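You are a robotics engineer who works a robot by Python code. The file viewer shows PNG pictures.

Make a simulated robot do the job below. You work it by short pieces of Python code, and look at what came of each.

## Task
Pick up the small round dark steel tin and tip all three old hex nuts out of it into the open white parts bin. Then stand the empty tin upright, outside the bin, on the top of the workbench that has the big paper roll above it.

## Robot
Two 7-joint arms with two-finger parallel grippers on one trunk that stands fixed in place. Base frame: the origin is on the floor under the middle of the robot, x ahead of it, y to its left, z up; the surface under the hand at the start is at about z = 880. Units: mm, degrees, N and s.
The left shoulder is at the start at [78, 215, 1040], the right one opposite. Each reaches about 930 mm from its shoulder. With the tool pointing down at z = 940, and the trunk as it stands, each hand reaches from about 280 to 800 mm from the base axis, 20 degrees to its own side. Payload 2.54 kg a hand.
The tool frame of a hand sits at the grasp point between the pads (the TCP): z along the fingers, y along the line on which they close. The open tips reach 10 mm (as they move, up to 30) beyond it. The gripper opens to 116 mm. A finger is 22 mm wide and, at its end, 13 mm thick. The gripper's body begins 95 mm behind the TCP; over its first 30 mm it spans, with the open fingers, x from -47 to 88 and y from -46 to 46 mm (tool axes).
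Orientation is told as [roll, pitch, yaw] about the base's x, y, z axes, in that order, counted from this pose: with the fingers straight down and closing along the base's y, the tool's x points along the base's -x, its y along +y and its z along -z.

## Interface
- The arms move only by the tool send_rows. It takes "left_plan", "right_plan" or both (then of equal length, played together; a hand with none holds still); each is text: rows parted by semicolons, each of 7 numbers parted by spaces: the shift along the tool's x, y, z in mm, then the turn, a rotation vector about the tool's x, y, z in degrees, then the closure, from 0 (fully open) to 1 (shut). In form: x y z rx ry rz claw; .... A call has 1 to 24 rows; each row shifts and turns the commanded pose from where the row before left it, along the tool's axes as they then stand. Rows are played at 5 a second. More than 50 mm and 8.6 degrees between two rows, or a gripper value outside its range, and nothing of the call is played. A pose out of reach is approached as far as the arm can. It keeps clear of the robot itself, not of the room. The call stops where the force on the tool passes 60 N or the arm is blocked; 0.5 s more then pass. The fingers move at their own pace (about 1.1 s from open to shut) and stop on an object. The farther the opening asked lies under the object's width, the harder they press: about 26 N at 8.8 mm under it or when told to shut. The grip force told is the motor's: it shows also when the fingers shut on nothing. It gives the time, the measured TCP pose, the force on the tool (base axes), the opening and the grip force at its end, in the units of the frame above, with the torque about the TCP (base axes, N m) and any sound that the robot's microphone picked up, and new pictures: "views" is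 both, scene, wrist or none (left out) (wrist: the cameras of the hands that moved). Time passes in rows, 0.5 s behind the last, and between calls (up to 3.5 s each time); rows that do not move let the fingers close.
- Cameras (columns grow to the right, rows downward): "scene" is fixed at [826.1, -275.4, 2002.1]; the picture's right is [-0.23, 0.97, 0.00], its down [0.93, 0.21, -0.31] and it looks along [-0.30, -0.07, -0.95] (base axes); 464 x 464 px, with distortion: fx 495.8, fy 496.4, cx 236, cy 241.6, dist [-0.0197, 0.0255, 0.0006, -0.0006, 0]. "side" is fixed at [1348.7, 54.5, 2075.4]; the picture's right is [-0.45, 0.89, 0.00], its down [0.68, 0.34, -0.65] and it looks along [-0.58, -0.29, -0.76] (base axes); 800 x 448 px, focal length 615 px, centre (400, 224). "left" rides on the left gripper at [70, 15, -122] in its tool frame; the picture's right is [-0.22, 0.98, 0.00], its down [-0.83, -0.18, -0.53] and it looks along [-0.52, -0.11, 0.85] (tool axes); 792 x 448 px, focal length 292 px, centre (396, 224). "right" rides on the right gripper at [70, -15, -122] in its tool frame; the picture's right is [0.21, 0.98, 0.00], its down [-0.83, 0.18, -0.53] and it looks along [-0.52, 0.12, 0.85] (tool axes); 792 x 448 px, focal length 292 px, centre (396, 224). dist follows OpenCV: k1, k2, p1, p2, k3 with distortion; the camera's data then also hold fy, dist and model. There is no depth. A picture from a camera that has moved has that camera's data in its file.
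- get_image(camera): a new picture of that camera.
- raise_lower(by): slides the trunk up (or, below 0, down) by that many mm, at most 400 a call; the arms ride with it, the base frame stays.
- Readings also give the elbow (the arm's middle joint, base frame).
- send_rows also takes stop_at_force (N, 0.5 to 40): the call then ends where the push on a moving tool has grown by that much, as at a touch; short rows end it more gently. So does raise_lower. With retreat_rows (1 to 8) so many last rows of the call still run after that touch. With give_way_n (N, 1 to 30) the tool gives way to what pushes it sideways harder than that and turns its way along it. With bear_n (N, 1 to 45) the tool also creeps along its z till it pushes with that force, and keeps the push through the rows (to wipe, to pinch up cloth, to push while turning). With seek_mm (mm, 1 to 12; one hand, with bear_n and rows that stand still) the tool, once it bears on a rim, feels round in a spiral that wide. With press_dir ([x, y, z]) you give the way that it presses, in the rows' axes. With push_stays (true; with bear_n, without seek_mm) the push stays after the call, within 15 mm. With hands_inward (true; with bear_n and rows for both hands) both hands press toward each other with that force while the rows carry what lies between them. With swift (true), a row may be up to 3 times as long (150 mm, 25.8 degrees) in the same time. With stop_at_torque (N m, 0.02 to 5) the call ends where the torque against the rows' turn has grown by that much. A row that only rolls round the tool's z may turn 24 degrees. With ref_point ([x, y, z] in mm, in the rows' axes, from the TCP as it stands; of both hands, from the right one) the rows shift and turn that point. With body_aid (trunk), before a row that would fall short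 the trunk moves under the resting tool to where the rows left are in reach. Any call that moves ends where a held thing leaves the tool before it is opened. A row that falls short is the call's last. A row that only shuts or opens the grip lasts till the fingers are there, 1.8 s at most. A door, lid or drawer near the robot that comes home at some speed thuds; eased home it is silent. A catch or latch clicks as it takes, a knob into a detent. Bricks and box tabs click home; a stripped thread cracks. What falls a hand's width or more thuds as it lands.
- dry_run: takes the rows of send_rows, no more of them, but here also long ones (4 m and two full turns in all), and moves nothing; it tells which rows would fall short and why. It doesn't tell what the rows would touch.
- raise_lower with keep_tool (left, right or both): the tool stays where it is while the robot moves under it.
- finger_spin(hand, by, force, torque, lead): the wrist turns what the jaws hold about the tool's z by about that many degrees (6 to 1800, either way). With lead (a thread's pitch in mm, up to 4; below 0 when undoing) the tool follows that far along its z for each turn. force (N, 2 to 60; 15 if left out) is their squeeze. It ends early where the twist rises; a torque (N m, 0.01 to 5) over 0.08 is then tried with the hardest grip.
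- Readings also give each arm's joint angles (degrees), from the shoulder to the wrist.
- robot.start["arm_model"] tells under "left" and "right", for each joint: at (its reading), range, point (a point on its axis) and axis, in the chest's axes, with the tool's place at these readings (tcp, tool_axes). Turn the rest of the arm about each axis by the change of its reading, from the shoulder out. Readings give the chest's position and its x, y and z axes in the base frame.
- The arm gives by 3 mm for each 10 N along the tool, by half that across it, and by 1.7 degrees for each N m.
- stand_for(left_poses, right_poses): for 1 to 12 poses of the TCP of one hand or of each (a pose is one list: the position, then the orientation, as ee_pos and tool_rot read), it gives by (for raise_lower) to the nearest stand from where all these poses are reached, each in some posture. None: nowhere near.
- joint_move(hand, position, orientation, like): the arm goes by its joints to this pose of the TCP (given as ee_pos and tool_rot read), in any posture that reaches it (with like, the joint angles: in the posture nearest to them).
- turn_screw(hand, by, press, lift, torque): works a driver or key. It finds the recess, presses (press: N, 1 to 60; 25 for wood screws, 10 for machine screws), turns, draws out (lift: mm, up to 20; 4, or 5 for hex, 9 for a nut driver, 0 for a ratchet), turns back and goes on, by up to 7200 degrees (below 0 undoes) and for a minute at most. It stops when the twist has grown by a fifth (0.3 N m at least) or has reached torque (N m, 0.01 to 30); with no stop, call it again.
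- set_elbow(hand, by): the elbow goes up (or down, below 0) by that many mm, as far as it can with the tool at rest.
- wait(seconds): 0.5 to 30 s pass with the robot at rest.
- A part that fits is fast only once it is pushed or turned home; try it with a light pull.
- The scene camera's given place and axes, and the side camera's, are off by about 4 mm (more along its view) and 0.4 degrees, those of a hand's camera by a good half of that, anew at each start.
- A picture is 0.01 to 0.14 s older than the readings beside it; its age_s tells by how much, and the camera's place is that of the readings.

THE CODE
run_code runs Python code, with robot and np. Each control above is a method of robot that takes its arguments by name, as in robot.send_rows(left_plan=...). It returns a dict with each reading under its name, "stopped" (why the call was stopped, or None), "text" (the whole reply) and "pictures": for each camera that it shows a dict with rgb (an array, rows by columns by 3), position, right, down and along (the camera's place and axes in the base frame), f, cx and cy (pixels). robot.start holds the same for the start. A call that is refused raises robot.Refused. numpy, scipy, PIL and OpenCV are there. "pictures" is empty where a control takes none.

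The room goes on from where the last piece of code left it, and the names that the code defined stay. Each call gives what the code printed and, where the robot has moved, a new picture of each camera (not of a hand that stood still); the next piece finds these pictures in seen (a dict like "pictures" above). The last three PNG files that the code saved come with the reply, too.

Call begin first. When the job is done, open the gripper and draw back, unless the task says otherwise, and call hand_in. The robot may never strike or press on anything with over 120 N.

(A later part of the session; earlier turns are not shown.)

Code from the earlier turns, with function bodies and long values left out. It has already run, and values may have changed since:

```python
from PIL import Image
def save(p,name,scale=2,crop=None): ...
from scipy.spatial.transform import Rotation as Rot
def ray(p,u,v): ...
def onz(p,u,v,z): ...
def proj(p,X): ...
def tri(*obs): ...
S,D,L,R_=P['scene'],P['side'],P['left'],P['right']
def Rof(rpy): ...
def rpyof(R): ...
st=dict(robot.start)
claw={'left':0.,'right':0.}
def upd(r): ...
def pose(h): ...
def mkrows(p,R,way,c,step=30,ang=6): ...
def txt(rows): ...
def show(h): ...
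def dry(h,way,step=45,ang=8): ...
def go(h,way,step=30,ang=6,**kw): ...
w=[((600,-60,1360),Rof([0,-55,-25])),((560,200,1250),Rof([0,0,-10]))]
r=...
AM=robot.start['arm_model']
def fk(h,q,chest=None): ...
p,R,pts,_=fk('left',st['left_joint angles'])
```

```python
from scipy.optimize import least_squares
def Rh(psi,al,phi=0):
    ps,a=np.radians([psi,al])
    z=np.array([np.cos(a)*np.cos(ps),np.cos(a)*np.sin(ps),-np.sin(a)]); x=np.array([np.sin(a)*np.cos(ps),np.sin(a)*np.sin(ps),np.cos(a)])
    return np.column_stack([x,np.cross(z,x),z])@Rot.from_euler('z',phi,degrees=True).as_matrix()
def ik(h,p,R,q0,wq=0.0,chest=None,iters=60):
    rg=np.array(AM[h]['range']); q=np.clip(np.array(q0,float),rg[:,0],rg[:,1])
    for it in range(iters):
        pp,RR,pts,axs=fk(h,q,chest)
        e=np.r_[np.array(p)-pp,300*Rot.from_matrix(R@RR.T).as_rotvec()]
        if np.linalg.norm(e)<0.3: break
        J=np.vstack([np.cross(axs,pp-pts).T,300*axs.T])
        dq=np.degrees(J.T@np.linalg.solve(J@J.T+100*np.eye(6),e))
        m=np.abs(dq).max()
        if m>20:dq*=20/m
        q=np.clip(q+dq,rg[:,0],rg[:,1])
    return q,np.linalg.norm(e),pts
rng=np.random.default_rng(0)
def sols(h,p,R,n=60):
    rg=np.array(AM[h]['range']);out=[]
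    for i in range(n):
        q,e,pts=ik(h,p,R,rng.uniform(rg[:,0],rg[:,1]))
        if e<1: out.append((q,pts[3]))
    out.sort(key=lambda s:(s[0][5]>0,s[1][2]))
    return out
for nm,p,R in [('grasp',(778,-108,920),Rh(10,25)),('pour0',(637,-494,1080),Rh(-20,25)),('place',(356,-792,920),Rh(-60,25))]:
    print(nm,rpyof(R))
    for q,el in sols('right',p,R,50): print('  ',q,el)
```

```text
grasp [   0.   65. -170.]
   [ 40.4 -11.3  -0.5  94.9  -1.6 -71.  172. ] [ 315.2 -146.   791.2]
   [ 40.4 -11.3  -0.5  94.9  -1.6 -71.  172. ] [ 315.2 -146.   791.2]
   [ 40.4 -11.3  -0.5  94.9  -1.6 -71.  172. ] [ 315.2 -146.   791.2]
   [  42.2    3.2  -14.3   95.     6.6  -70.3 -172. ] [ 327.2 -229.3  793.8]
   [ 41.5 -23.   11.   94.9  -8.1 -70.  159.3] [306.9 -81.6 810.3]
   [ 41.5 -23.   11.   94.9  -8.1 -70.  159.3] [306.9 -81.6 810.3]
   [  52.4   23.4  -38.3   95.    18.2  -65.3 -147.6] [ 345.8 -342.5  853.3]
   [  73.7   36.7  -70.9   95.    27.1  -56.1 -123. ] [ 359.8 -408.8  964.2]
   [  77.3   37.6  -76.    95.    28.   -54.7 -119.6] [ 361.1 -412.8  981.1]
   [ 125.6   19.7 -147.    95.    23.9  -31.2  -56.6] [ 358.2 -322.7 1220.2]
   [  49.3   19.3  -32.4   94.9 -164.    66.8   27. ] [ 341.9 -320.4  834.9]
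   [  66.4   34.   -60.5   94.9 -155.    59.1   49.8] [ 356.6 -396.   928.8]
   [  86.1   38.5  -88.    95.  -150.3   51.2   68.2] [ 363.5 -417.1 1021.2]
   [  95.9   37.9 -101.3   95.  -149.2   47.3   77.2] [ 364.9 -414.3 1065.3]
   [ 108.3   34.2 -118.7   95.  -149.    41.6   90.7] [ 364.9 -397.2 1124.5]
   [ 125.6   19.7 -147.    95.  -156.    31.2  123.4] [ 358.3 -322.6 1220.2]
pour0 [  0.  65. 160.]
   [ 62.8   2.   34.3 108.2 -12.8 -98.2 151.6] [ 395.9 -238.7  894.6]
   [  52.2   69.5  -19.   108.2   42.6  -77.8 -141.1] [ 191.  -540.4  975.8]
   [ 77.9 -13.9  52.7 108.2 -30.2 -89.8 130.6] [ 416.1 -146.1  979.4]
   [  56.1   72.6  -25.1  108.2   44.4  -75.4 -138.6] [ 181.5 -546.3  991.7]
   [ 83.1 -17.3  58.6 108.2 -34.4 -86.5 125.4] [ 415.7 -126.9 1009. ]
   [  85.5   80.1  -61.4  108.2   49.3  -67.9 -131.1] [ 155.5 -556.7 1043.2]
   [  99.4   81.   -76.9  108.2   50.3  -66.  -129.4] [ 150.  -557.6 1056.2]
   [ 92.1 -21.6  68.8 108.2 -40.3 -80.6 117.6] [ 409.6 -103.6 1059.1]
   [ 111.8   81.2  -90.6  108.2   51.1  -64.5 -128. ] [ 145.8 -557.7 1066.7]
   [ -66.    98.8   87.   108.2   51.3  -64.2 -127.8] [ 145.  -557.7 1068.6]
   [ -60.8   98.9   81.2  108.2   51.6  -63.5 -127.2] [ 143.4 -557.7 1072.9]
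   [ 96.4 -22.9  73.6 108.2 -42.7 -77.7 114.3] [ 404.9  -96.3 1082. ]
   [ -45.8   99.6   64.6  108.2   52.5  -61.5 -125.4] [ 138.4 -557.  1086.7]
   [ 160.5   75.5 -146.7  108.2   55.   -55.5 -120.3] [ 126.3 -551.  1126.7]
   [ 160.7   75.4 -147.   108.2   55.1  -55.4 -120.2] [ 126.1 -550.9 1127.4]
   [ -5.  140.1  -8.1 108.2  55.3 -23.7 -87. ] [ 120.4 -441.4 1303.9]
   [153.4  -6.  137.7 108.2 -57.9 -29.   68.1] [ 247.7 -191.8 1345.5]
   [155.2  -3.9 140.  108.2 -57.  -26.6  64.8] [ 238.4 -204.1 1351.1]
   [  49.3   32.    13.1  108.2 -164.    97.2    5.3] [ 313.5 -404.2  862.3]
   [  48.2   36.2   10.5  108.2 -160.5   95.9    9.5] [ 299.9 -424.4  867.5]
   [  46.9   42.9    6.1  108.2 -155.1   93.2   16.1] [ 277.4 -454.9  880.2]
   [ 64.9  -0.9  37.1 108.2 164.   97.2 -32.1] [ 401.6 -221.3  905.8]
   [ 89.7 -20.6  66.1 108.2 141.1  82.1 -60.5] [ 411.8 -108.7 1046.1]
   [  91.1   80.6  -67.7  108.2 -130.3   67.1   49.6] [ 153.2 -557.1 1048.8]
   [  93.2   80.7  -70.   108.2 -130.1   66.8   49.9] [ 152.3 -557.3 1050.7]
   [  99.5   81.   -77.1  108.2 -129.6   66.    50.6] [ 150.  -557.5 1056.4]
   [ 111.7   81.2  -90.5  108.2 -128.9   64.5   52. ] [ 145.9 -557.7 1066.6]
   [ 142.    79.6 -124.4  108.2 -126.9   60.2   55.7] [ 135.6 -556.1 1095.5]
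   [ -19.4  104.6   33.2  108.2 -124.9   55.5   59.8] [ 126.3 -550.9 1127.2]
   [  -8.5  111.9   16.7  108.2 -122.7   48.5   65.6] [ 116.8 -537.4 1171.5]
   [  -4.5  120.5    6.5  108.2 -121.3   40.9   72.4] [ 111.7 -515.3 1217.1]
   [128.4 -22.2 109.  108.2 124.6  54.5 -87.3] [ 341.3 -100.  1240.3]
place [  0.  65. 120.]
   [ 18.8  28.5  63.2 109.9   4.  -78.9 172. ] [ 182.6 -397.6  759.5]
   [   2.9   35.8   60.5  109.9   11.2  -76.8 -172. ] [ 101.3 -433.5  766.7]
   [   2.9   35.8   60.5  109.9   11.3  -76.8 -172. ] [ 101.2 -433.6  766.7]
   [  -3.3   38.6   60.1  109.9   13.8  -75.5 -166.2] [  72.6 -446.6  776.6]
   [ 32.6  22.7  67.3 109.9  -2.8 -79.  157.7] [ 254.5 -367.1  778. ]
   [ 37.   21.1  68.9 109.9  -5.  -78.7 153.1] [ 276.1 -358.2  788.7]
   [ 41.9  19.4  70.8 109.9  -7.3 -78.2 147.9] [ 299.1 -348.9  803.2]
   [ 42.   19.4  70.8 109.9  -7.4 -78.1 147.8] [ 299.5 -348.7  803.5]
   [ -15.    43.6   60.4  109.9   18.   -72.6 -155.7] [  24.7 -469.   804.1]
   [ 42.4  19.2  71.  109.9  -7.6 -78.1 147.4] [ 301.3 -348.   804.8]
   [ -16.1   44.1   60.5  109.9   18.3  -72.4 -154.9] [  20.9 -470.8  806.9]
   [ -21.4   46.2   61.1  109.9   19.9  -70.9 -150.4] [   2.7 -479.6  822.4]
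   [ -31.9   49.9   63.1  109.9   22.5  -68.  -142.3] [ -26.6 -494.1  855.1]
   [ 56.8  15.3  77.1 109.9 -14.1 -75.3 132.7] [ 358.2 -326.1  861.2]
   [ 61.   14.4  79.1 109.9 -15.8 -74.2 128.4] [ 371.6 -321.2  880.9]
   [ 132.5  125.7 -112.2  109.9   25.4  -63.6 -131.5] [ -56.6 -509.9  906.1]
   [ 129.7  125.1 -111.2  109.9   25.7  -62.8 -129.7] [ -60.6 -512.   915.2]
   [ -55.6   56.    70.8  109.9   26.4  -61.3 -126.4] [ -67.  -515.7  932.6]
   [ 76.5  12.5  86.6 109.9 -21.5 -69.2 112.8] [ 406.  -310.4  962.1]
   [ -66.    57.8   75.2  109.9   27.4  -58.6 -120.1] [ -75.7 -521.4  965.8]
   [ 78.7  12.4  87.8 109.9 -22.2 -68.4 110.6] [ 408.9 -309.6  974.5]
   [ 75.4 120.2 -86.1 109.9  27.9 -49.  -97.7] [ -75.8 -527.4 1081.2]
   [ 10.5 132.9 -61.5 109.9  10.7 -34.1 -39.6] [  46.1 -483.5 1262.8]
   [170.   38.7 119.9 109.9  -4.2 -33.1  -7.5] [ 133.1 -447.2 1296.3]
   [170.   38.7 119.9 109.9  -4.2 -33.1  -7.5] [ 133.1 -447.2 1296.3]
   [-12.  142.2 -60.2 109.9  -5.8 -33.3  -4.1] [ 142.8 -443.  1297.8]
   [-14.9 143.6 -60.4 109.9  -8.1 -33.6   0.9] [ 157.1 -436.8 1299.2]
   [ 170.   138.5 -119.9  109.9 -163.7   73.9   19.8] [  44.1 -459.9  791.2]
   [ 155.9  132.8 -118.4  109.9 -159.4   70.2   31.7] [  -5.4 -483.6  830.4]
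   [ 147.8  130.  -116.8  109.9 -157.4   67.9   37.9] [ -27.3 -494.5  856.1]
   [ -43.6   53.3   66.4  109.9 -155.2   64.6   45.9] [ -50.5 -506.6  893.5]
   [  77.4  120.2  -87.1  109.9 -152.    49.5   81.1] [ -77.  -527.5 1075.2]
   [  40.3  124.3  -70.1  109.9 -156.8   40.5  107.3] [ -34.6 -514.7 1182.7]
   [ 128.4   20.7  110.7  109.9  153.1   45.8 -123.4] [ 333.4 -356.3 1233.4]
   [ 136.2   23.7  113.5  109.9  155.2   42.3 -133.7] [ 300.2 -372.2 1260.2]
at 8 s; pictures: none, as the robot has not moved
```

```python
nb=np.array([0.703,-0.711,0]); tb=np.array([0.711,0.703,0]); cb=np.array([543,-213,880.])
def sd(p): return np.array([(p-cb)@tb,(p-cb)@nb,p[2]])
qA=np.array(st['right_joint angles'])
qG,e,pts=ik('right',(690,-130,1120),Rh(10,25),[110,38,-105,95,31,-47,-103]); print(qG,e,pts[3])
qG2,e,pts=ik('right',(690,-130,1120),Rh(10,25),[110,38,-105,95,-149,47,77]); print(qG2,e,pts[3])
path=[qA,np.array([128,-5,100,15,24,20,60.]),np.array([122,0,0,12,30,-15,-20.]),np.array([120,10,-100,20,35,-25,-90.]),qG]
for a,b in zip(path[:-1],path[1:]):
    print('--')
    for t in np.linspace(0,1,6):
        p,R,pts,_=fk('right',a+(b-a)*t); print(p,'sd',sd(p),'wrist',pts[5],'elbow',pts[3],R[:,2].round(2))
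```

```text
[ 124.8   45.3 -103.5  106.9   60.4  -56.5 -114.3] 0.01891872492864332 [ 293.9 -450.  1184.2]
[ 124.8   45.3 -103.5  106.8 -119.6   56.5   65.7] 0.019025400937691096 [ 293.9 -450.  1184.2]
--
[ 329.4 -447.3 1292. ] sd [-316.6   16.4 1292. ] wrist [ 329.5 -447.1 1527. ] elbow [ 199.9 -176.4 1366. ] [-0. -0. -1.]
[ 414.5 -518.5 1329.1] sd [-306.1  126.9 1329.1] wrist [ 393.5 -417.1 1540.1] elbow [ 235.8 -181.9 1350.9] [ 0.1 -0.4 -0.9]
[ 515.4 -554.5 1391.8] sd [-259.7  223.4 1391.8] wrist [ 458.7 -380.5 1539.2] elbow [ 269.8 -187.4 1331.7] [ 0.2 -0.7 -0.6]
[ 627.1 -538.6 1460.4] sd [-169.1  290.6 1460.4] wrist [ 521.9 -338.2 1523.9] elbow [ 301.5 -192.9 1308.7] [ 0.5 -0.8 -0.3]
[ 736.4 -466.1 1513.5] sd [ -40.4  315.9 1513.5] wrist [ 580.  -291.7 1494.3] elbow [ 330.3 -198.5 1282.2] [ 0.7 -0.7  0.1]
[ 824.1 -345.4 1534.3] sd [ 106.8  291.8 1534.3] wrist [ 629.8 -242.3 1451.5] elbow [ 356.  -204.  1252.7] [ 0.8 -0.4  0.3]
--
[ 824.1 -345.4 1534.3] sd [ 106.8  291.8 1534.3] wrist [ 629.8 -242.3 1451.5] elbow [ 356.  -204.  1252.7] [ 0.8 -0.4  0.3]
[ 796.2 -341.6 1590.5] sd [  89.6  269.4 1590.5] wrist [ 620.1 -250.9 1464. ] elbow [ 356.3 -210.1 1252.4] [ 0.8 -0.4  0.5]
[ 779.2 -310.3 1628.1] sd [  99.6  235.2 1628.1] wrist [ 613.1 -249.7 1473.3] elbow [ 356.8 -213.9 1251.8] [ 0.7 -0.3  0.7]
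[ 778.4 -263.9 1640.2] sd [ 131.6  201.7 1640.2] wrist [ 610.6 -241.2 1477.3] elbow [ 358.  -215.5 1250.2] [ 0.7 -0.1  0.7]
[ 794.1 -217.4 1624.6] sd [ 175.5  179.6 1624.6] wrist [ 613.7 -228.4 1474.4] elbow [ 360.3 -215.6 1247.1] [0.8 0.1 0.6]
[ 822.2 -184.4 1583.9] sd [ 218.6  176.  1583.9] wrist [ 622.3 -214.8 1464. ] elbow [ 363.9 -214.9 1242.2] [0.8 0.1 0.5]
--
[ 822.2 -184.4 1583.9] sd [ 218.6  176.  1583.9] wrist [ 622.3 -214.8 1464. ] elbow [ 363.9 -214.9 1242.2] [0.8 0.1 0.5]
[ 829.2 -187.6 1572. ] sd [ 221.3  183.1 1572. ] wrist [ 622.1 -211.2 1463.5] elbow [ 366.  -220.2 1239.1] [0.9 0.1 0.5]
[ 842.9 -192.8 1549.4] sd [ 227.5  196.5 1549.4] wrist [ 628.6 -204.8 1453.9] elbow [ 369.2 -226.4 1234.2] [0.9 0.1 0.4]
[ 862.  -205.5 1516.4] sd [ 232.1  218.9 1516.4] wrist [ 642.  -200.6 1433.9] elbow [ 373.1 -234.2 1227.5] [ 0.9 -0.   0.3]
[ 883.2 -230.4 1474.8] sd [ 229.7  251.6 1474.8] wrist [ 660.9 -203.6 1403.7] elbow [ 377.3 -244.  1219.5] [ 0.9 -0.1  0.3]
[ 902.3 -271.  1428.2] sd [ 214.7  293.8 1428.2] wrist [ 682.2 -218.3 1365.1] elbow [ 380.9 -256.2 1210.8] [ 0.9 -0.2  0.3]
--
[ 902.3 -271.  1428.2] sd [ 214.7  293.8 1428.2] wrist [ 682.2 -218.3 1365.1] elbow [ 380.9 -256.2 1210.8] [ 0.9 -0.2  0.3]
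[ 898.  -235.2 1385.8] sd [ 236.8  265.3 1385.8] wrist [ 668.3 -202.6 1348.4] elbow [ 371.5 -298.7 1211.6] [ 1.  -0.1  0.2]
[ 875.4 -200.9 1330.6] sd [ 244.8  225.1 1330.6] wrist [ 640.8 -188.8 1323.7] elbow [ 357.8 -340.  1209.5] [ 1.  -0.1  0. ]
[ 833.1 -170.4 1265.5] sd [ 236.2  173.7 1265.5] wrist [ 599.8 -177.8 1292.8] elbow [ 340.  -379.4 1204.2] [ 1.   0.  -0.1]
[ 771.  -146.  1194.1] sd [ 209.2  112.6 1194.1] wrist [ 546.  -170.3 1257.4] elbow [ 318.6 -416.2 1195.8] [ 1.   0.1 -0.3]
[ 690. -130. 1120.] sd [ 162.8   44.3 1120. ] wrist [ 480.2 -167.1 1219.3] elbow [ 293.9 -450.  1184.2] [ 0.9  0.2 -0.4]
at 8 s; pictures: none, as the robot has not moved
```

```python
def jm(h,q):
    p,R,pts,_=fk(h,q)
    r=upd(robot.joint_move(hand=h,position=[float(x) for x in p],orientation=[float(x) for x in rpyof(R)],like=[float(x) for x in q]))
    show(h); return r
for q in path[1:]:
    try:
        r=jm('right',q)
    except robot.Refused as e:
        print('refused',e); break
    if r['stopped'] or np.abs(np.array(st['right_joint angles'])-q).max()>25: print(r['text']); break
```

```text
refused it found no way there; nothing moved
at 8 s; pictures: scene, side
```

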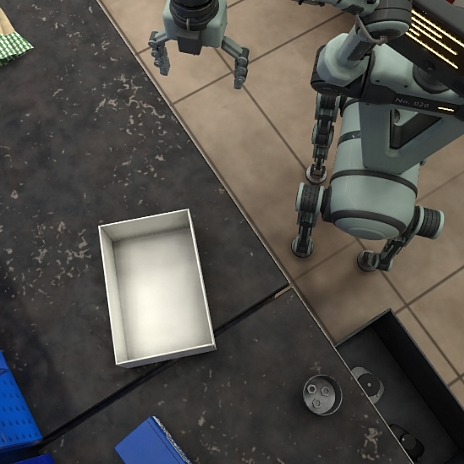

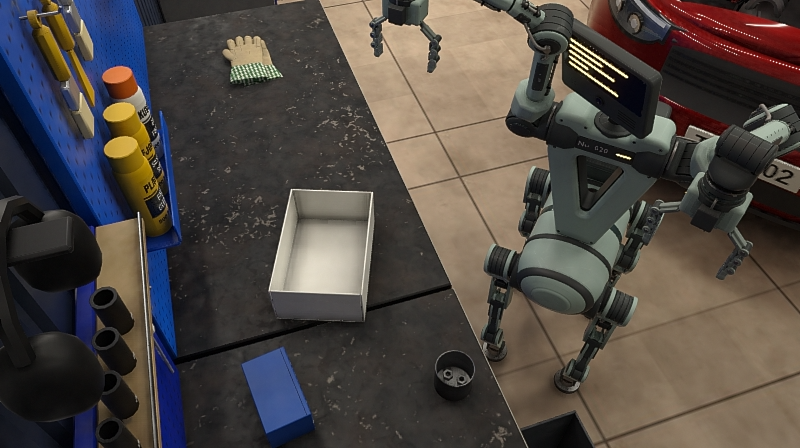

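```python
for w in ([((430,-540,1300),Rof([-15,-15,0]))],[((500,-560,1380),fk('right',qA+(path[1]-qA)*0.4)[1])],[((400,-600,1292),Rof([-10,-10,-20]))]):
    r=dry('right',w)
```

```text
every row is in reach
every row is in reach
every row is in reach
at 8 s; pictures: scene, side
```

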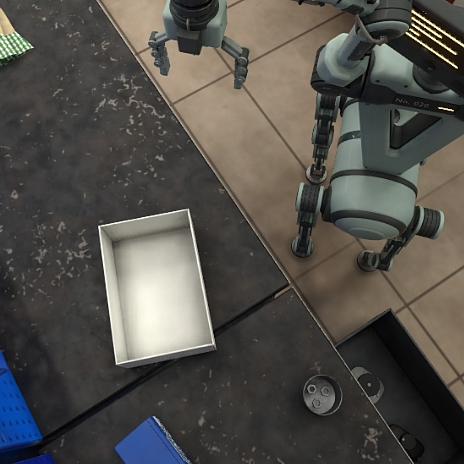

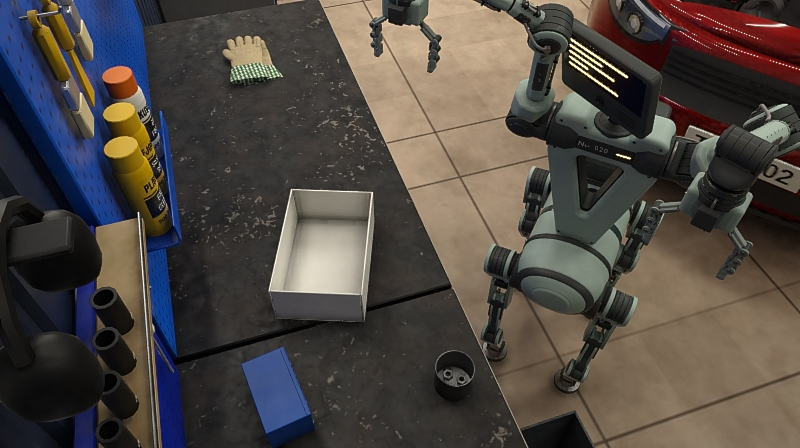

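```python
w=[fk('right',qA+(path[1]-qA)*t)[:2] for t in (0.2,0.4,0.6)]
r=dry('right',w)
if 'every row' in r['text']:
    r=go('right',w)
    for q in path[1:]:
        try:
            r=jm('right',q)
        except robot.Refused as e:
            print('refused',e); break
        if r['stopped'] or np.abs(np.array(st['right_joint angles'])-q).max()>25: print(r['text']); break
```

```text
every row is in reach
right pos [624.0, -537.6, 1463.1] rot [-71.5, 30.5, 37.1] F [0.2, -0.6, -0.8] T [0.02, 0.04, 0.03] open 116.2 grip 0.1 
  q [142.9, -6.3, 106.4, 35.6, 17.6, 58.2, 83.6] elbow [292.8, -196.1, 1316.6] chest [47.6, 0.2, 1039.6] stopped None
refused it found no way there; nothing moved
at 13 s; pictures: scene, right, side
```

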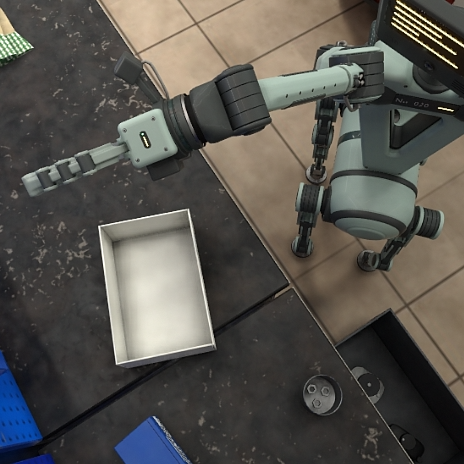

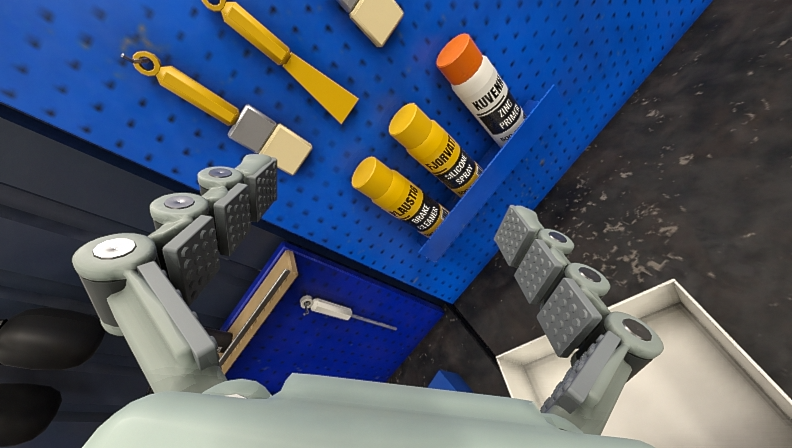

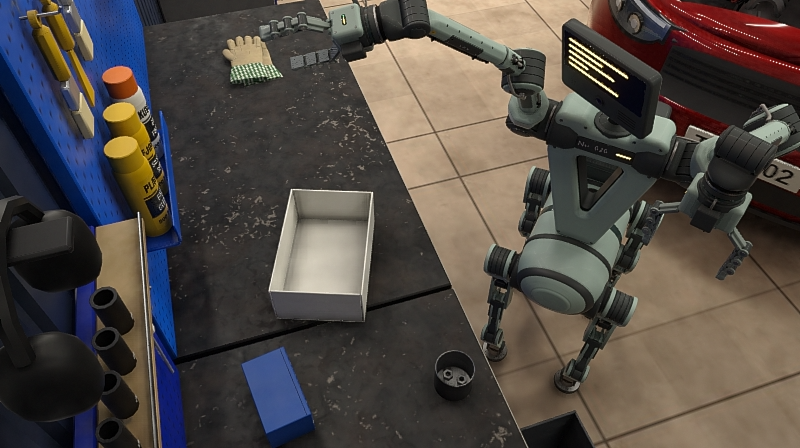

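```python
q=np.array(st['right_joint angles']); p,R,pts,_=fk('right',q); print(p,rpyof(R))
path2=[q,np.array([125,-3,85,35,20,30,50.]),np.array([110,0,40,35,25,-15,0.]),np.array([105,3,-10,35,30,-30,-40.]),np.array([110,15,-60,45,35,-35,-80.]),np.array([120,30,-95,75,45,-45,-105.]),qG]
for a,b in zip(path2[:-1],path2[1:]):
    print('--')
    for t in np.linspace(0,1,4):
        p,R,pts,_=fk('right',a+(b-a)*t); print(p,'sd',sd(p),'wrist',pts[5],'elbow',pts[3],rpyof(R))
```

```text
[ 622.9 -537.6 1464. ] [-71.5  30.6  37.2]
--
[ 622.9 -537.6 1464. ] sd [-171.4  287.  1464. ] wrist [ 518.4 -337.1 1528.1] elbow [ 293.3 -195.4 1315.3] [-71.5  30.6  37.2]
[ 647.7 -565.1 1468.1] sd [-173.1  324.  1468.1] wrist [ 547.8 -354.2 1495.4] elbow [ 319.2 -202.7 1293.3] [-80.1  47.7  32.7]
[ 674.6 -580.6 1472.4] sd [-164.8  353.9 1472.4] wrist [ 574.8 -368.1 1461.5] elbow [ 342.8 -209.7 1268.8] [-96.4  65.2  19.4]
[ 705.8 -583.1 1473.8] sd [-144.4  377.6 1473.8] wrist [ 599.7 -378.9 1426.3] elbow [ 363.8 -216.4 1242.1] [-153.1   76.9  -35. ]
--
[ 705.8 -583.1 1473.8] sd [-144.4  377.6 1473.8] wrist [ 599.7 -378.9 1426.3] elbow [ 363.8 -216.4 1242.1] [-153.1   76.9  -35. ]
[ 721.6 -547.1 1535.3] sd [-107.9  363.1 1535.3] wrist [ 603.2 -379.  1421.5] elbow [ 377.7 -221.4 1220.7] [143.3  52.9 -97.9]
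[ 755.4 -473.4 1566.8] sd [ -32.   334.5 1566.8] wrist [ 611.9 -366.3 1414.5] elbow [ 390.2 -225.1 1198. ] [ 133.3   19.3 -109.4]
[ 803.4 -377.5 1552.7] sd [  69.5  300.  1552.7] wrist [ 626.9 -342.5 1401.6] elbow [ 401.3 -227.6 1173.7] [ 132.   -16.1 -115.2]
--
[ 803.4 -377.5 1552.7] sd [  69.5  300.  1552.7] wrist [ 626.9 -342.5 1401.6] elbow [ 401.3 -227.6 1173.7] [ 132.   -16.1 -115.2]
[ 813.1 -302.3 1556.3] sd [ 129.3  253.3 1556.3] wrist [ 626.3 -304.6 1413.7] elbow [ 403.9 -228.8 1167.1] [ 144.2  -41.6 -131.9]
[ 833.3 -227.1 1530.1] sd [ 196.5  214.1 1530.1] wrist [ 632.9 -260.1 1411.9] elbow [ 406.9 -229.3 1159. ] [ 178.7  -59.8 -169.1]
[ 860.4 -162.  1475.6] sd [ 261.5  186.9 1475.6] wrist [ 646.  -213.8 1394.5] elbow [ 410.3 -229.6 1149.2] [-127.3  -55.4  135.7]
--
[ 860.4 -162.  1475.6] sd [ 261.5  186.9 1475.6] wrist [ 646.  -213.8 1394.5] elbow [ 410.3 -229.6 1149.2] [-127.3  -55.4  135.7]
[ 849.5 -146.6 1480.2] sd [ 264.7  168.3 1480.2] wrist [ 631.9 -195.5 1406.4] elbow [ 406.3 -248.5 1156.7] [-111.4  -30.4  113.9]
[ 851.5 -134.1 1460.3] sd [ 274.8  160.8 1460.3] wrist [ 628.6 -176.8 1399.4] elbow [ 401.6 -268.1 1162.3] [-105.    -3.8  101.9]
[ 865.1 -134.6 1417.1] sd [ 284.1  170.7 1417.1] wrist [ 636.1 -165.1 1374. ] elbow [ 396.1 -288.6 1166.2] [-101.5   23.1   93. ]
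--
[ 865.1 -134.6 1417.1] sd [ 284.1  170.7 1417.1] wrist [ 636.1 -165.1 1374. ] elbow [ 396.1 -288.6 1166.2] [-101.5   23.1   93. ]
[ 841.6 -115.8 1403.4] sd [ 280.6  140.8 1403.4] wrist [ 611.8 -150.6 1368.4] elbow [ 383.1 -316.6 1178.2] [-101.6   42.1   90.8]
[ 827.4 -109.4 1356.7] sd [ 275.1  126.3 1356.7] wrist [ 595.4 -143.2 1341.2] elbow [ 367.6 -344.6 1187.8] [-97.7  60.7  91.6]
[ 816.9 -122.  1283.7] sd [ 258.7  127.8 1283.7] wrist [ 583.6 -147.2 1297.2] elbow [ 349.6 -372.5 1194.7] [-74.5  77.5 111.3]
--
[ 816.9 -122.  1283.7] sd [ 258.7  127.8 1283.7] wrist [ 583.6 -147.2 1297.2] elbow [ 349.6 -372.5 1194.7] [-74.5  77.5 111.3]
[ 782.  -121.5 1234.4] sd [ 234.2  103.  1234.4] wrist [ 552.5 -152.6 1274.5] elbow [ 332.7 -399.8 1193.3] [-39.   77.3 148. ]
[ 740.  -124.3 1179. ] sd [ 202.5   75.5 1179. ] wrist [ 518.2 -159.4 1248. ] elbow [ 314.  -425.7 1189.8] [-12.9  72.4 175.4]
[ 689.9 -129.9 1119.9] sd [ 162.8   44.2 1119.9] wrist [ 480.1 -167.  1219.2] elbow [ 293.8 -449.9 1184.1] [  -0.   65. -170.]
at 13 s; pictures: none, as the robot has not moved
```

```python
path2[1]=np.array([125,-8,70,35,18,10,35.])
print(sd(fk('right',path2[1])[0]))
for q in path2[1:]:
    try:
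        r=jm('right',q)
    except robot.Refused as e:
        print('refused',q,e); break
    if r['stopped'] or np.abs(np.array(st['right_joint angles'])-q).max()>25: print(r['text']); break
```

```text
[ -46.   280.3 1617.8]
right pos [706.7, -444.0, 1616.2] rot [150.2, 44.8, -85.7] F [0.1, 0.3, -0.3] T [0.01, -0.01, 0.01] open 116.2 grip 0.1 
  q [131.3, -9.4, 91.8, 35.6, -40.0, 11.3, 72.8] elbow [340.4, -178.0, 1272.4] chest [48.6, -0.6, 1039.3] stopped None
time_s: 14.4
left_ee_pos: [562.9, 198.6, 1249.8]
left_tool_rot: [0.0, -0.2, -10.5]
left_wrist_force: [-1.1, 0.4, -0.2]
left_ft_torque: [0.03, 0.02, 0.0]
left_opening: 115.9
left_grasp_force: 0.0
left_joint angles: [148.3, 13.2, -138.0, 43.2, -33.2, 114.9, -172.3]
left_elbow: [271.0, 280.9, 1330.2]
right_ee_pos: [706.7, -444.0, 1616.2]
right_tool_rot: [150.2, 44.8, -85.7]
right_wrist_force: [0.1, 0.3, -0.3]
right_ft_torque: [0.01, -0.01, 0.01]
right_opening: 116.2
right_grasp_force: 0.1
right_joint angles: [131.3, -9.4, 91.8, 35.6, -40.0, 11.3, 72.8]
right_elbow: [340.4, -178.0, 1272.4]
trunk travel left (down, up): [-276.0, 13.0]
chest position: [48.6, -0.6, 1039.3]
chest axes: [[1.0, 0.0, 0.0], [0.0, 1.0, 0.0001], [0.0, -0.0001, 1.0]]
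at 14 s; pictures: scene, right, side
```

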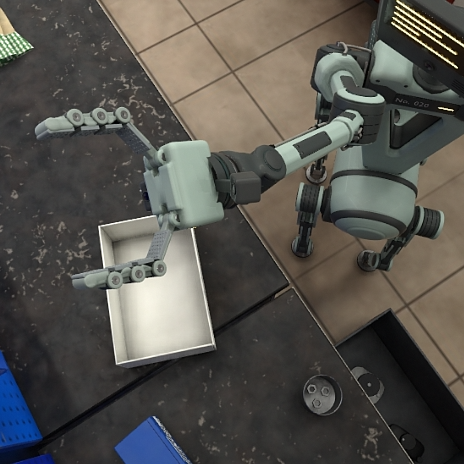

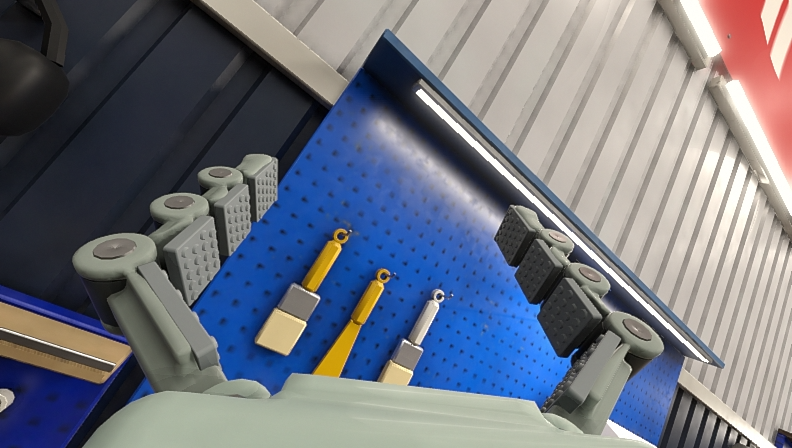

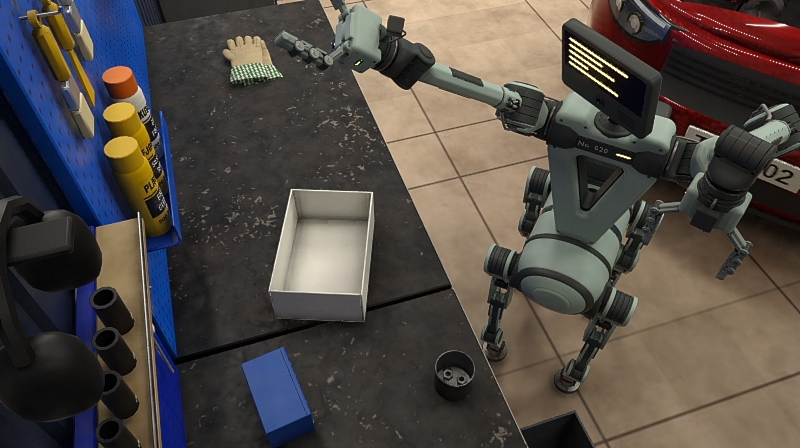

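```python
for q in path2[2:]:
    try:
        r=jm('right',q)
    except robot.Refused as e:
        print('refused',q,e); break
    if r['stopped'] or np.abs(np.array(st['right_joint angles'])-q).max()>45: print('off',q); break
```

```text
right pos [804.8, -377.7, 1551.9] rot [132.1, -16.0, -115.2] F [0.9, 0.7, 0.0] T [0.01, -0.01, 0.02] open 116.2 grip 0.0 
  q [109.6, 0.4, 38.4, 34.8, 25.7, -14.6, 1.0] elbow [403.8, -229.5, 1171.9] chest [48.7, -0.6, 1039.0] stopped None
right pos [861.3, -163.4, 1474.6] rot [-127.0, -55.1, 135.3] F [0.2, -0.4, 0.2] T [-0.03, -0.01, 0.01] open 116.2 grip 0.0 
  q [105.0, 2.7, -9.0, 34.8, 29.6, -30.0, -41.1] elbow [411.6, -229.8, 1151.9] chest [47.2, -0.3, 1038.9] stopped None
right pos [864.2, -135.8, 1415.4] rot [-101.7, 23.3, 92.8] F [1.1, 0.0, -0.7] T [0.02, 0.0, 0.0] open 116.2 grip 0.1 
  q [109.6, 14.9, -58.8, 45.2, 34.2, -35.4, -80.7] elbow [397.9, -287.9, 1162.6] chest [48.0, -0.2, 1038.7] stopped None
right pos [815.9, -123.3, 1281.2] rot [-75.7, 77.7, 110.5] F [-0.6, -0.1, 0.2] T [0.01, 0.0, 0.01] open 116.2 grip 0.1 
  q [129.4, 28.3, -111.0, 75.3, 48.7, -38.5, -95.5] elbow [328.5, -365.1, 1235.4] chest [47.4, 0.2, 1039.4] stopped None
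right pos [688.9, -130.4, 1119.8] rot [0.2, 65.2, -169.9] F [-0.5, 0.0, -0.4] T [-0.02, -0.02, -0.01] open 116.2 grip 0.0 
  q [125.1, 45.3, -103.9, 107.1, 60.0, -56.4, -113.8] elbow [293.2, -450.9, 1183.1] chest [47.5, 0.2, 1039.2] stopped None
at 24 s; pictures: scene, right, side
```

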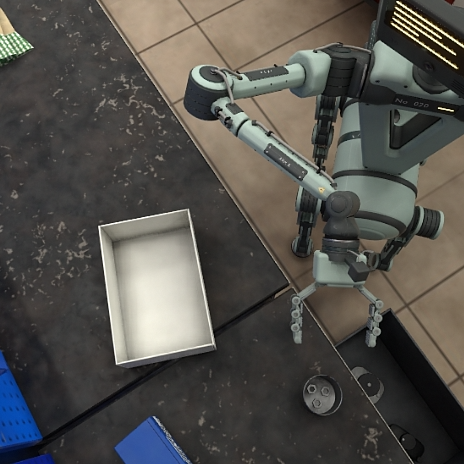

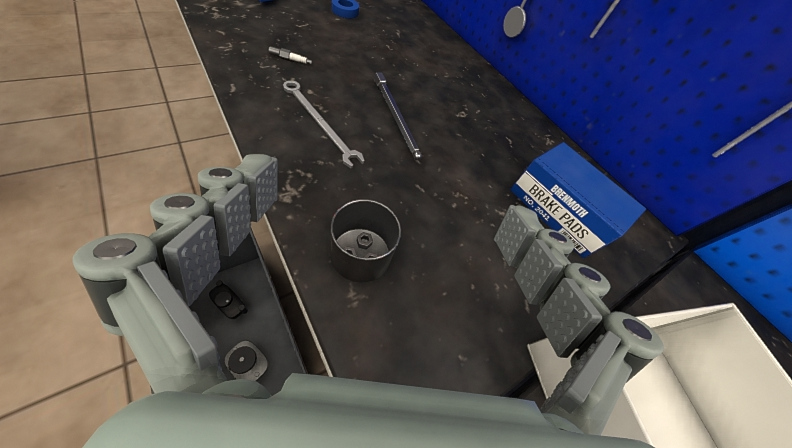

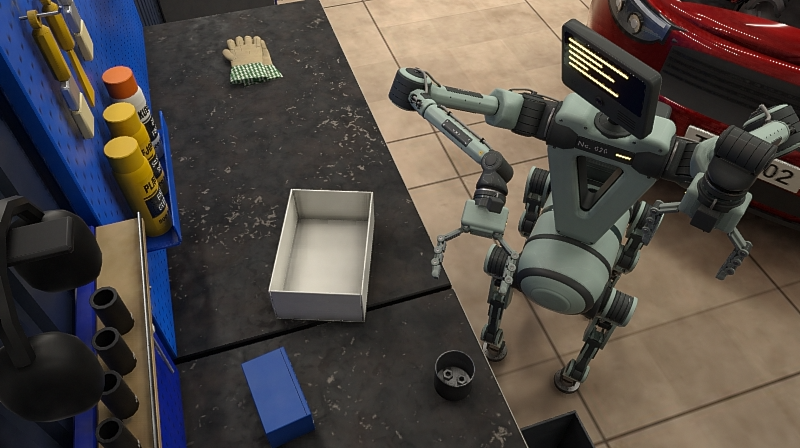

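```python
v1=seen['right']
Rg=Rh(10,25)
pg=np.array([778,-108,922.])
w=[(pg-110*Rg[:,2]+[0,0,30],Rg)]
r=dry('right',w)
if 'every row' in r['text']:
    r=go('right',w,step=20)
    v2=robot.get_image(camera='right')['pictures']['right']
    save(v2,'a.png',4,(270,110,500,340))
    save(v1,'b.png',6,(300,170,430,300))
```

```text
every row is in reach
right pos [677.3, -123.7, 998.4] rot [0.3, 65.1, -169.8] F [-0.3, -0.4, 0.0] T [0.0, -0.03, 0.0] open 116.2 grip 0.0 
  q [113.0, 47.5, -107.2, 116.3, 39.6, -56.3, -99.3] elbow [309.5, -459.9, 1132.1] chest [47.6, 0.2, 1039.2] stopped None
at 26 s; pictures: scene, right, side, a.png, b.png
```

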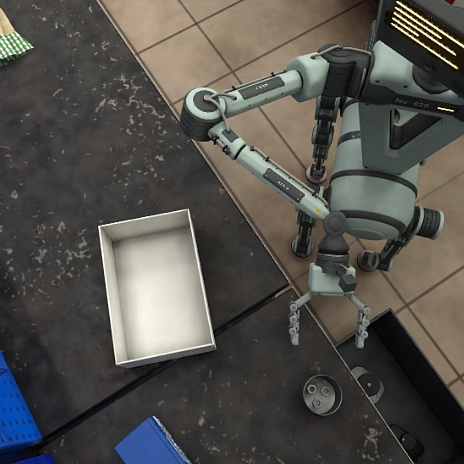

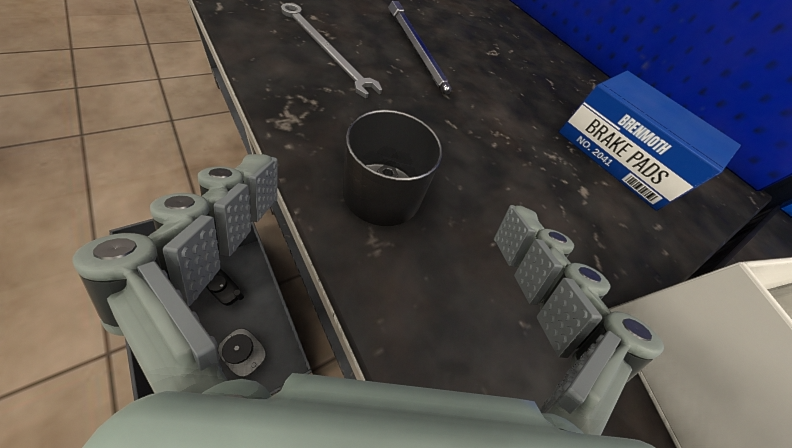

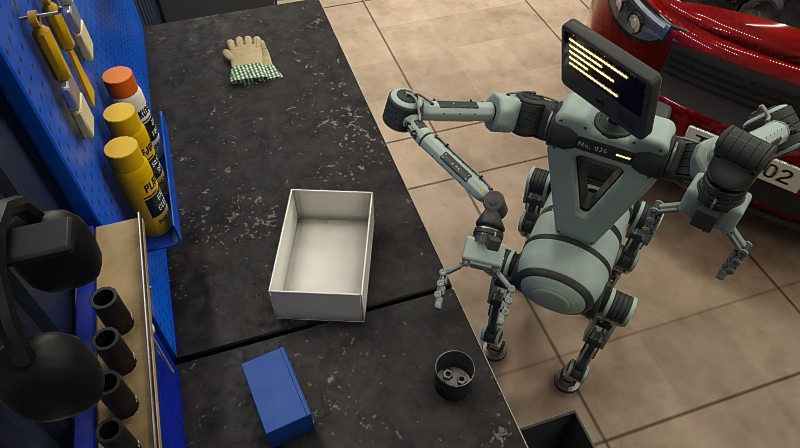

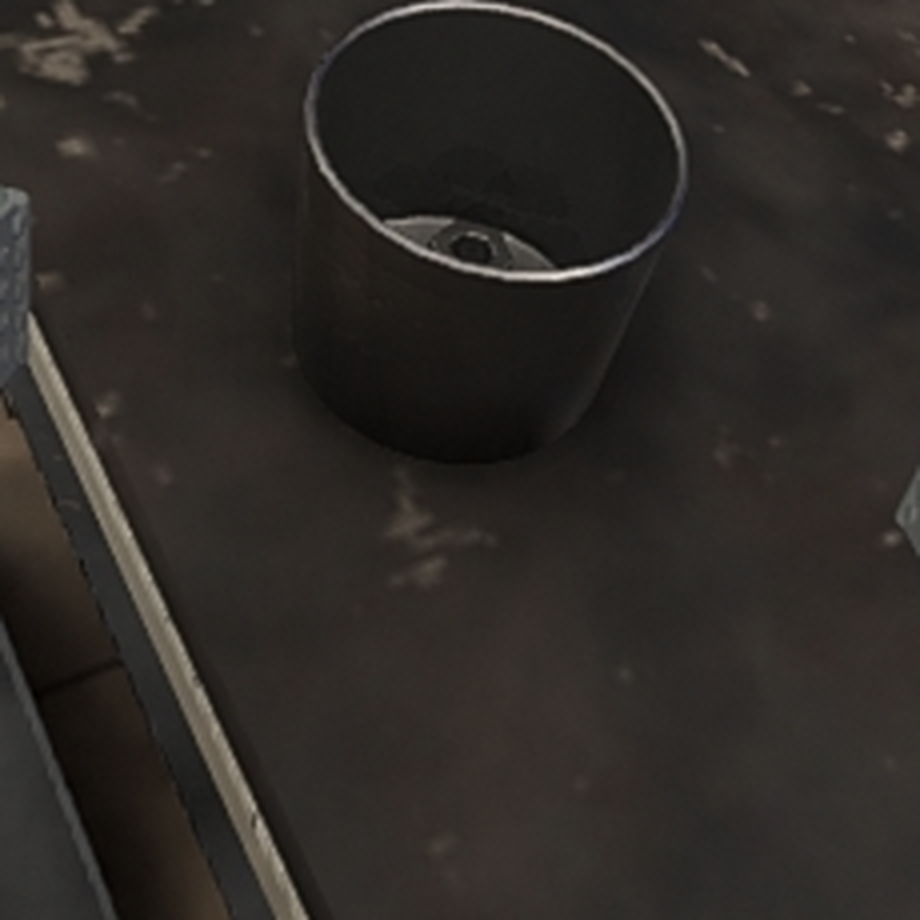

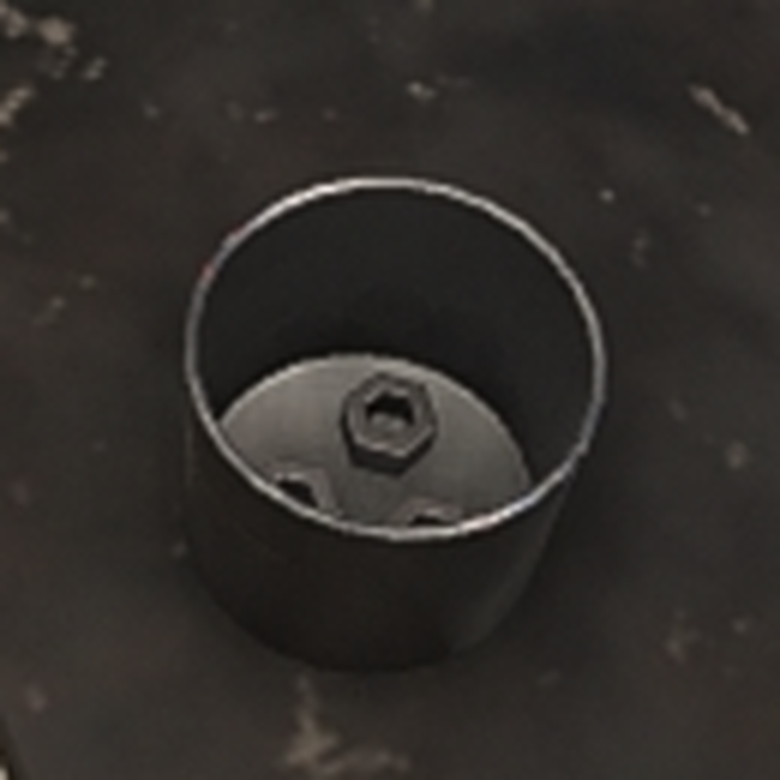

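```python
r2=[(270+u/4-.5,110+v/4-.5) for u,v in [(455,4),(360,30),(310,110),(335,185),(400,240),(470,268),(550,276),(630,255),(683,170),(650,90),(570,30)]]
r1=[(300+u/6-.5,170+v/6-.5) for u,v in [(385,184),(280,207),(210,270),(190,350),(220,435),(310,512),(420,535),(520,508),(600,375),(560,262),(480,203)]]
rs=[(u/2.5-.5,v/2.5-.5) for u,v in [(757,985),(804,938),(855,992),(808,1038)]]
def res(x):
    out=[]
    for v,pts in ((v2,r2),(v1,r1)):
        for u,w_ in pts: out.append(np.linalg.norm(onz(v,u,w_,x[2])[:2]-x[:2])-x[3])
    return out
f=least_squares(res,[778,-108,948,40]); print(f.x,np.array(f.fun))
for z in (943,948,953):
    g=least_squares(lambda x:[np.linalg.norm(onz(S,u,w_,z)[:2]-x[:2])-x[2] for u,w_ in rs],[778,-108,40]); print('scene',z,g.x)
# bottom edge
for z in (872,876,880):
    print(z,[np.linalg.norm(onz(v2,270+u/4-.5,110+v/4-.5,z)[:2]-f.x[:2]).round(1) for u,v in [(470,463),(380,442),(540,448)]])
```

```text
[ 780.  -105.4  952.8   38.3] [ 0.7  0.6  0.7  0.7  0.1 -0.3 -0.6 -0.6 -0.9 -0.9 -0.3 -0.5 -0.5 -0.3
 -0.5 -0.8 -0.2  0.6  1.2  0.9  0.8  0.3]
scene 943 [ 774.7 -106.9   39.6]
scene 948 [ 775.  -107.7   39.4]
scene 953 [ 775.2 -108.5   39.2]
872 [np.float64(29.6), np.float64(29.6), np.float64(33.4)]
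876 [np.float64(31.9), np.float64(32.0), np.float64(34.5)]
880 [np.float64(34.2), np.float64(34.4), np.float64(35.8)]
at 26 s; pictures: none, as the robot has not moved
```

```python
pg=np.array([779.5,-106.2,921.])
w=[(pg-70*Rg[:,2],Rg)]
r=go('right',w,step=15)
r=go('right',[(pg,Rg)],step=10,stop_at_force=5)
v3=robot.get_image(camera='right')['pictures']['right']
save(v3,'a.png',2)
save(robot.get_image(camera='scene')['pictures']['scene'],'b.png',6,(260,320,390,450))
```

```text
right pos [719.6, -119.2, 949.0] rot [-0.7, 64.5, -170.8] F [-0.4, -0.3, 0.6] T [-0.01, -0.03, -0.01] open 116.2 grip 0.0 
  q [107.1, 43.4, -109.4, 108.2, 33.8, -51.0, -96.5] elbow [333.8, -439.6, 1112.4] chest [47.4, 0.2, 1038.9] stopped None
right pos [779.5, -106.8, 923.2] rot [-0.2, 65.3, -169.9] F [-1.0, 0.5, 0.2] T [0.01, 0.02, -0.02] open 116.2 grip 0.2 
  q [101.9, 36.5, -109.2, 95.0, 31.1, -44.6, -96.9] elbow [364.6, -406.0, 1090.5] chest [47.5, 0.2, 1038.9] stopped None
at 31 s; pictures: scene, right, side, a.png, b.png
```

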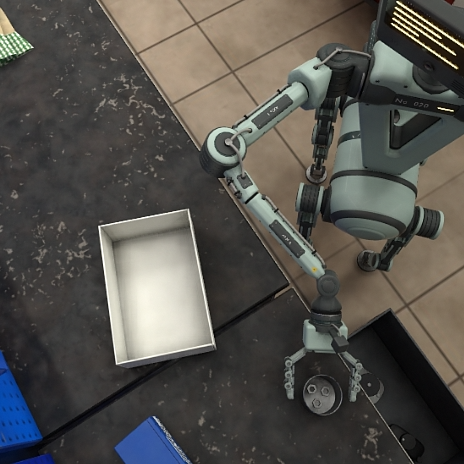

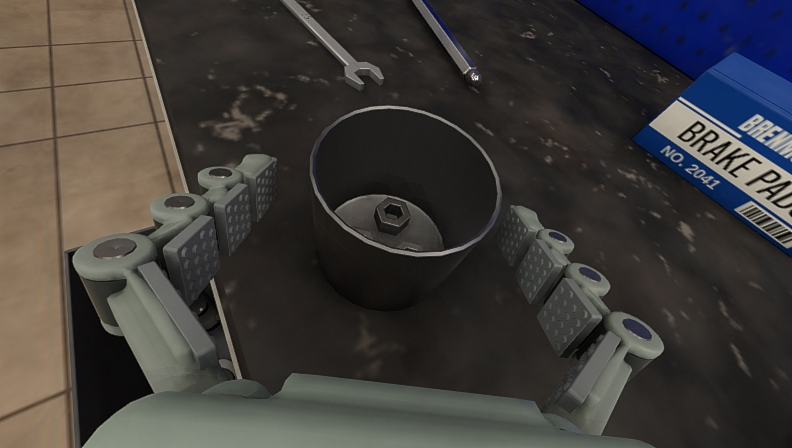

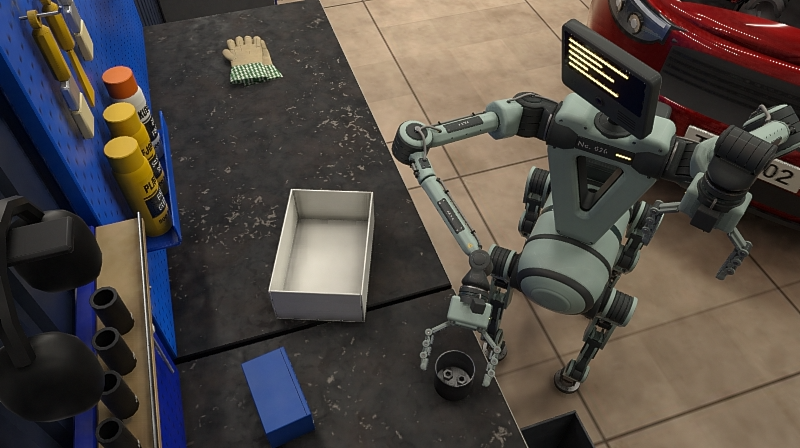

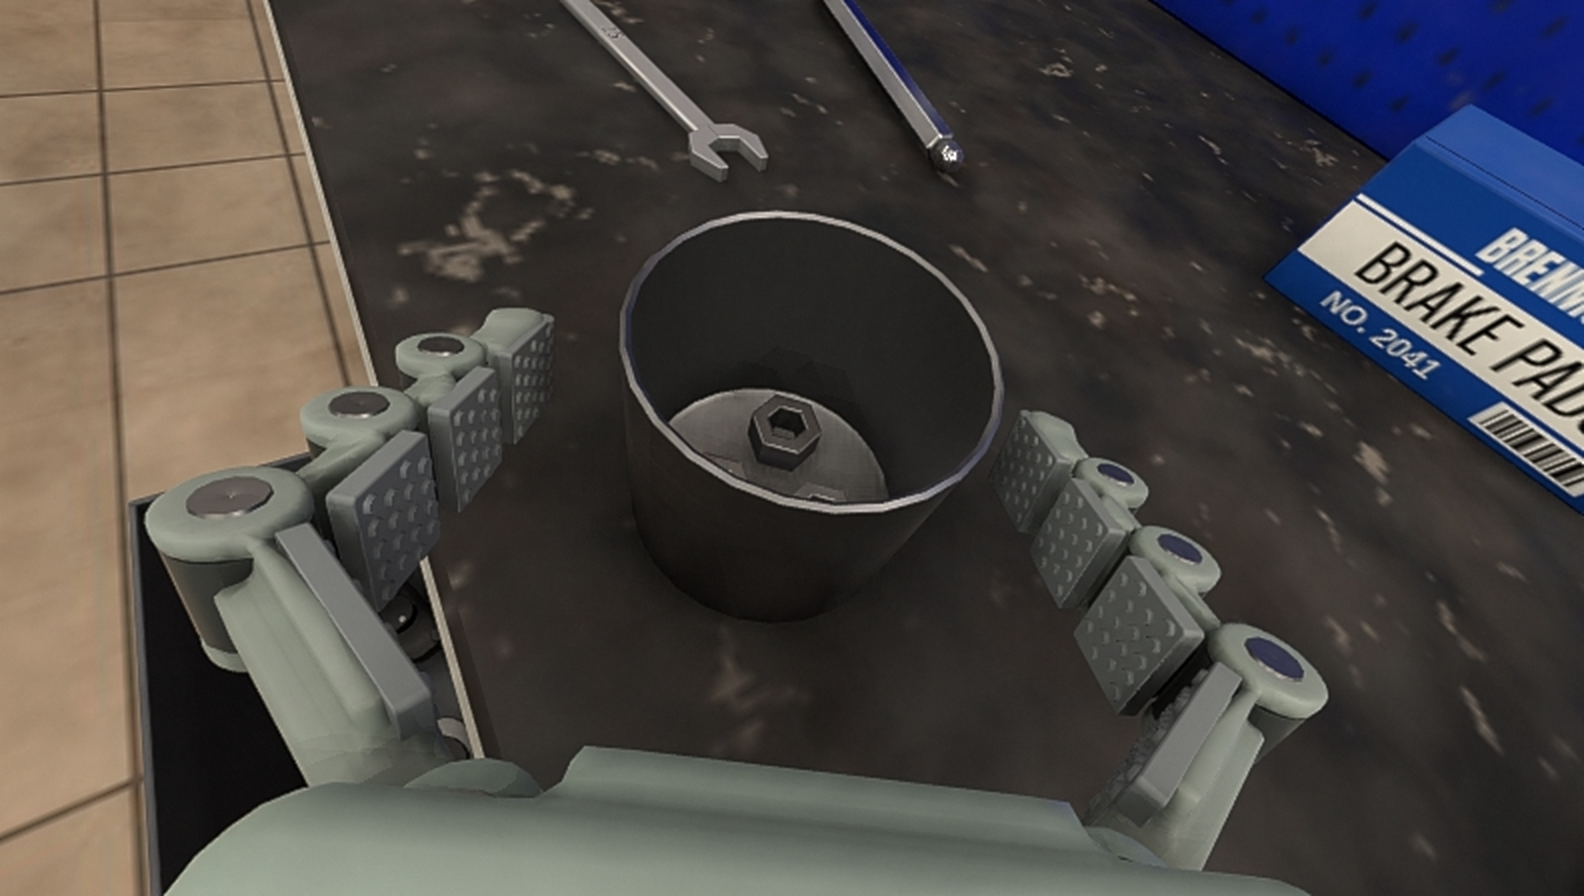

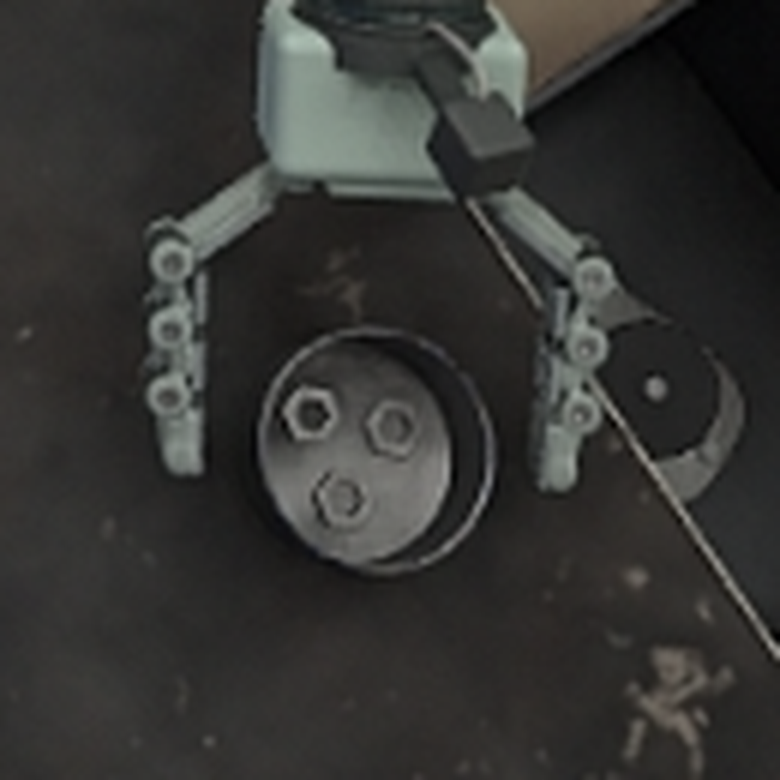

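```python
def grip(h,cs,**kw):
    r=upd(robot.send_rows(**{h+'_plan':txt([[0,0,0,0,0,0,c] for c in cs])},**kw)); claw[h]=cs[-1]; show(h); return r
r=grip('right',[0.1,0.18,0.24,0.28,0.32,0.36,0.42,0.5,0.6,0.6,0.6])
print(r['text'])
v4=robot.get_image(camera='right')['pictures']['right']
save(v4,'a.png',2)
save(robot.get_image(camera='scene')['pictures']['scene'],'b.png',6,(260,320,390,450))
```

```text
right pos [779.3, -106.9, 923.1] rot [-0.2, 65.3, -170.0] F [0.8, -0.7, 1.1] T [0.01, 0.01, 0.0] open 79.0 grip 24.7 
  q [101.9, 36.6, -109.2, 95.1, 31.1, -44.7, -96.9] elbow [365.1, -406.7, 1093.3] chest [47.5, 0.2, 1038.9] stopped None
time_s: 34.9
left_ee_pos: [562.8, 198.7, 1249.8]
left_tool_rot: [0.0, -0.2, -10.5]
left_wrist_force: [0.0, -0.6, -0.3]
left_mean force: [-0.14, -0.02, 0.06]
left_ft_torque: [-0.03, -0.01, 0.0]
left_opening: 115.9
left_grasp_force: 0.1
left_joint angles: [148.2, 13.0, -137.9, 42.6, -33.3, 115.3, -172.5]
left_elbow: [271.9, 281.6, 1323.1]
right_ee_pos: [779.3, -106.9, 923.1]
right_tool_rot: [-0.2, 65.3, -170.0]
right_wrist_force: [0.8, -0.7, 1.1]
right_mean force: [-0.13, 0.01, 0.17]
right_ft_torque: [0.01, 0.01, 0.0]
right_opening: 79.0
right_grasp_force: 24.7
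right_joint angles: [101.9, 36.6, -109.2, 95.1, 31.1, -44.7, -96.9]
right_elbow: [365.1, -406.7, 1093.3]
right joints allow a turn about the tool's z of: [360.0, -110.0]
trunk travel left (down, up): [-276.0, 13.0]
chest position: [47.5, 0.2, 1038.9]
chest axes: [[1.0, 0.0, 0.0], [0.0, 1.0, 0.0], [0.0, 0.0, 1.0]]
at 35 s; pictures: scene, right, side, a.png, b.png
```

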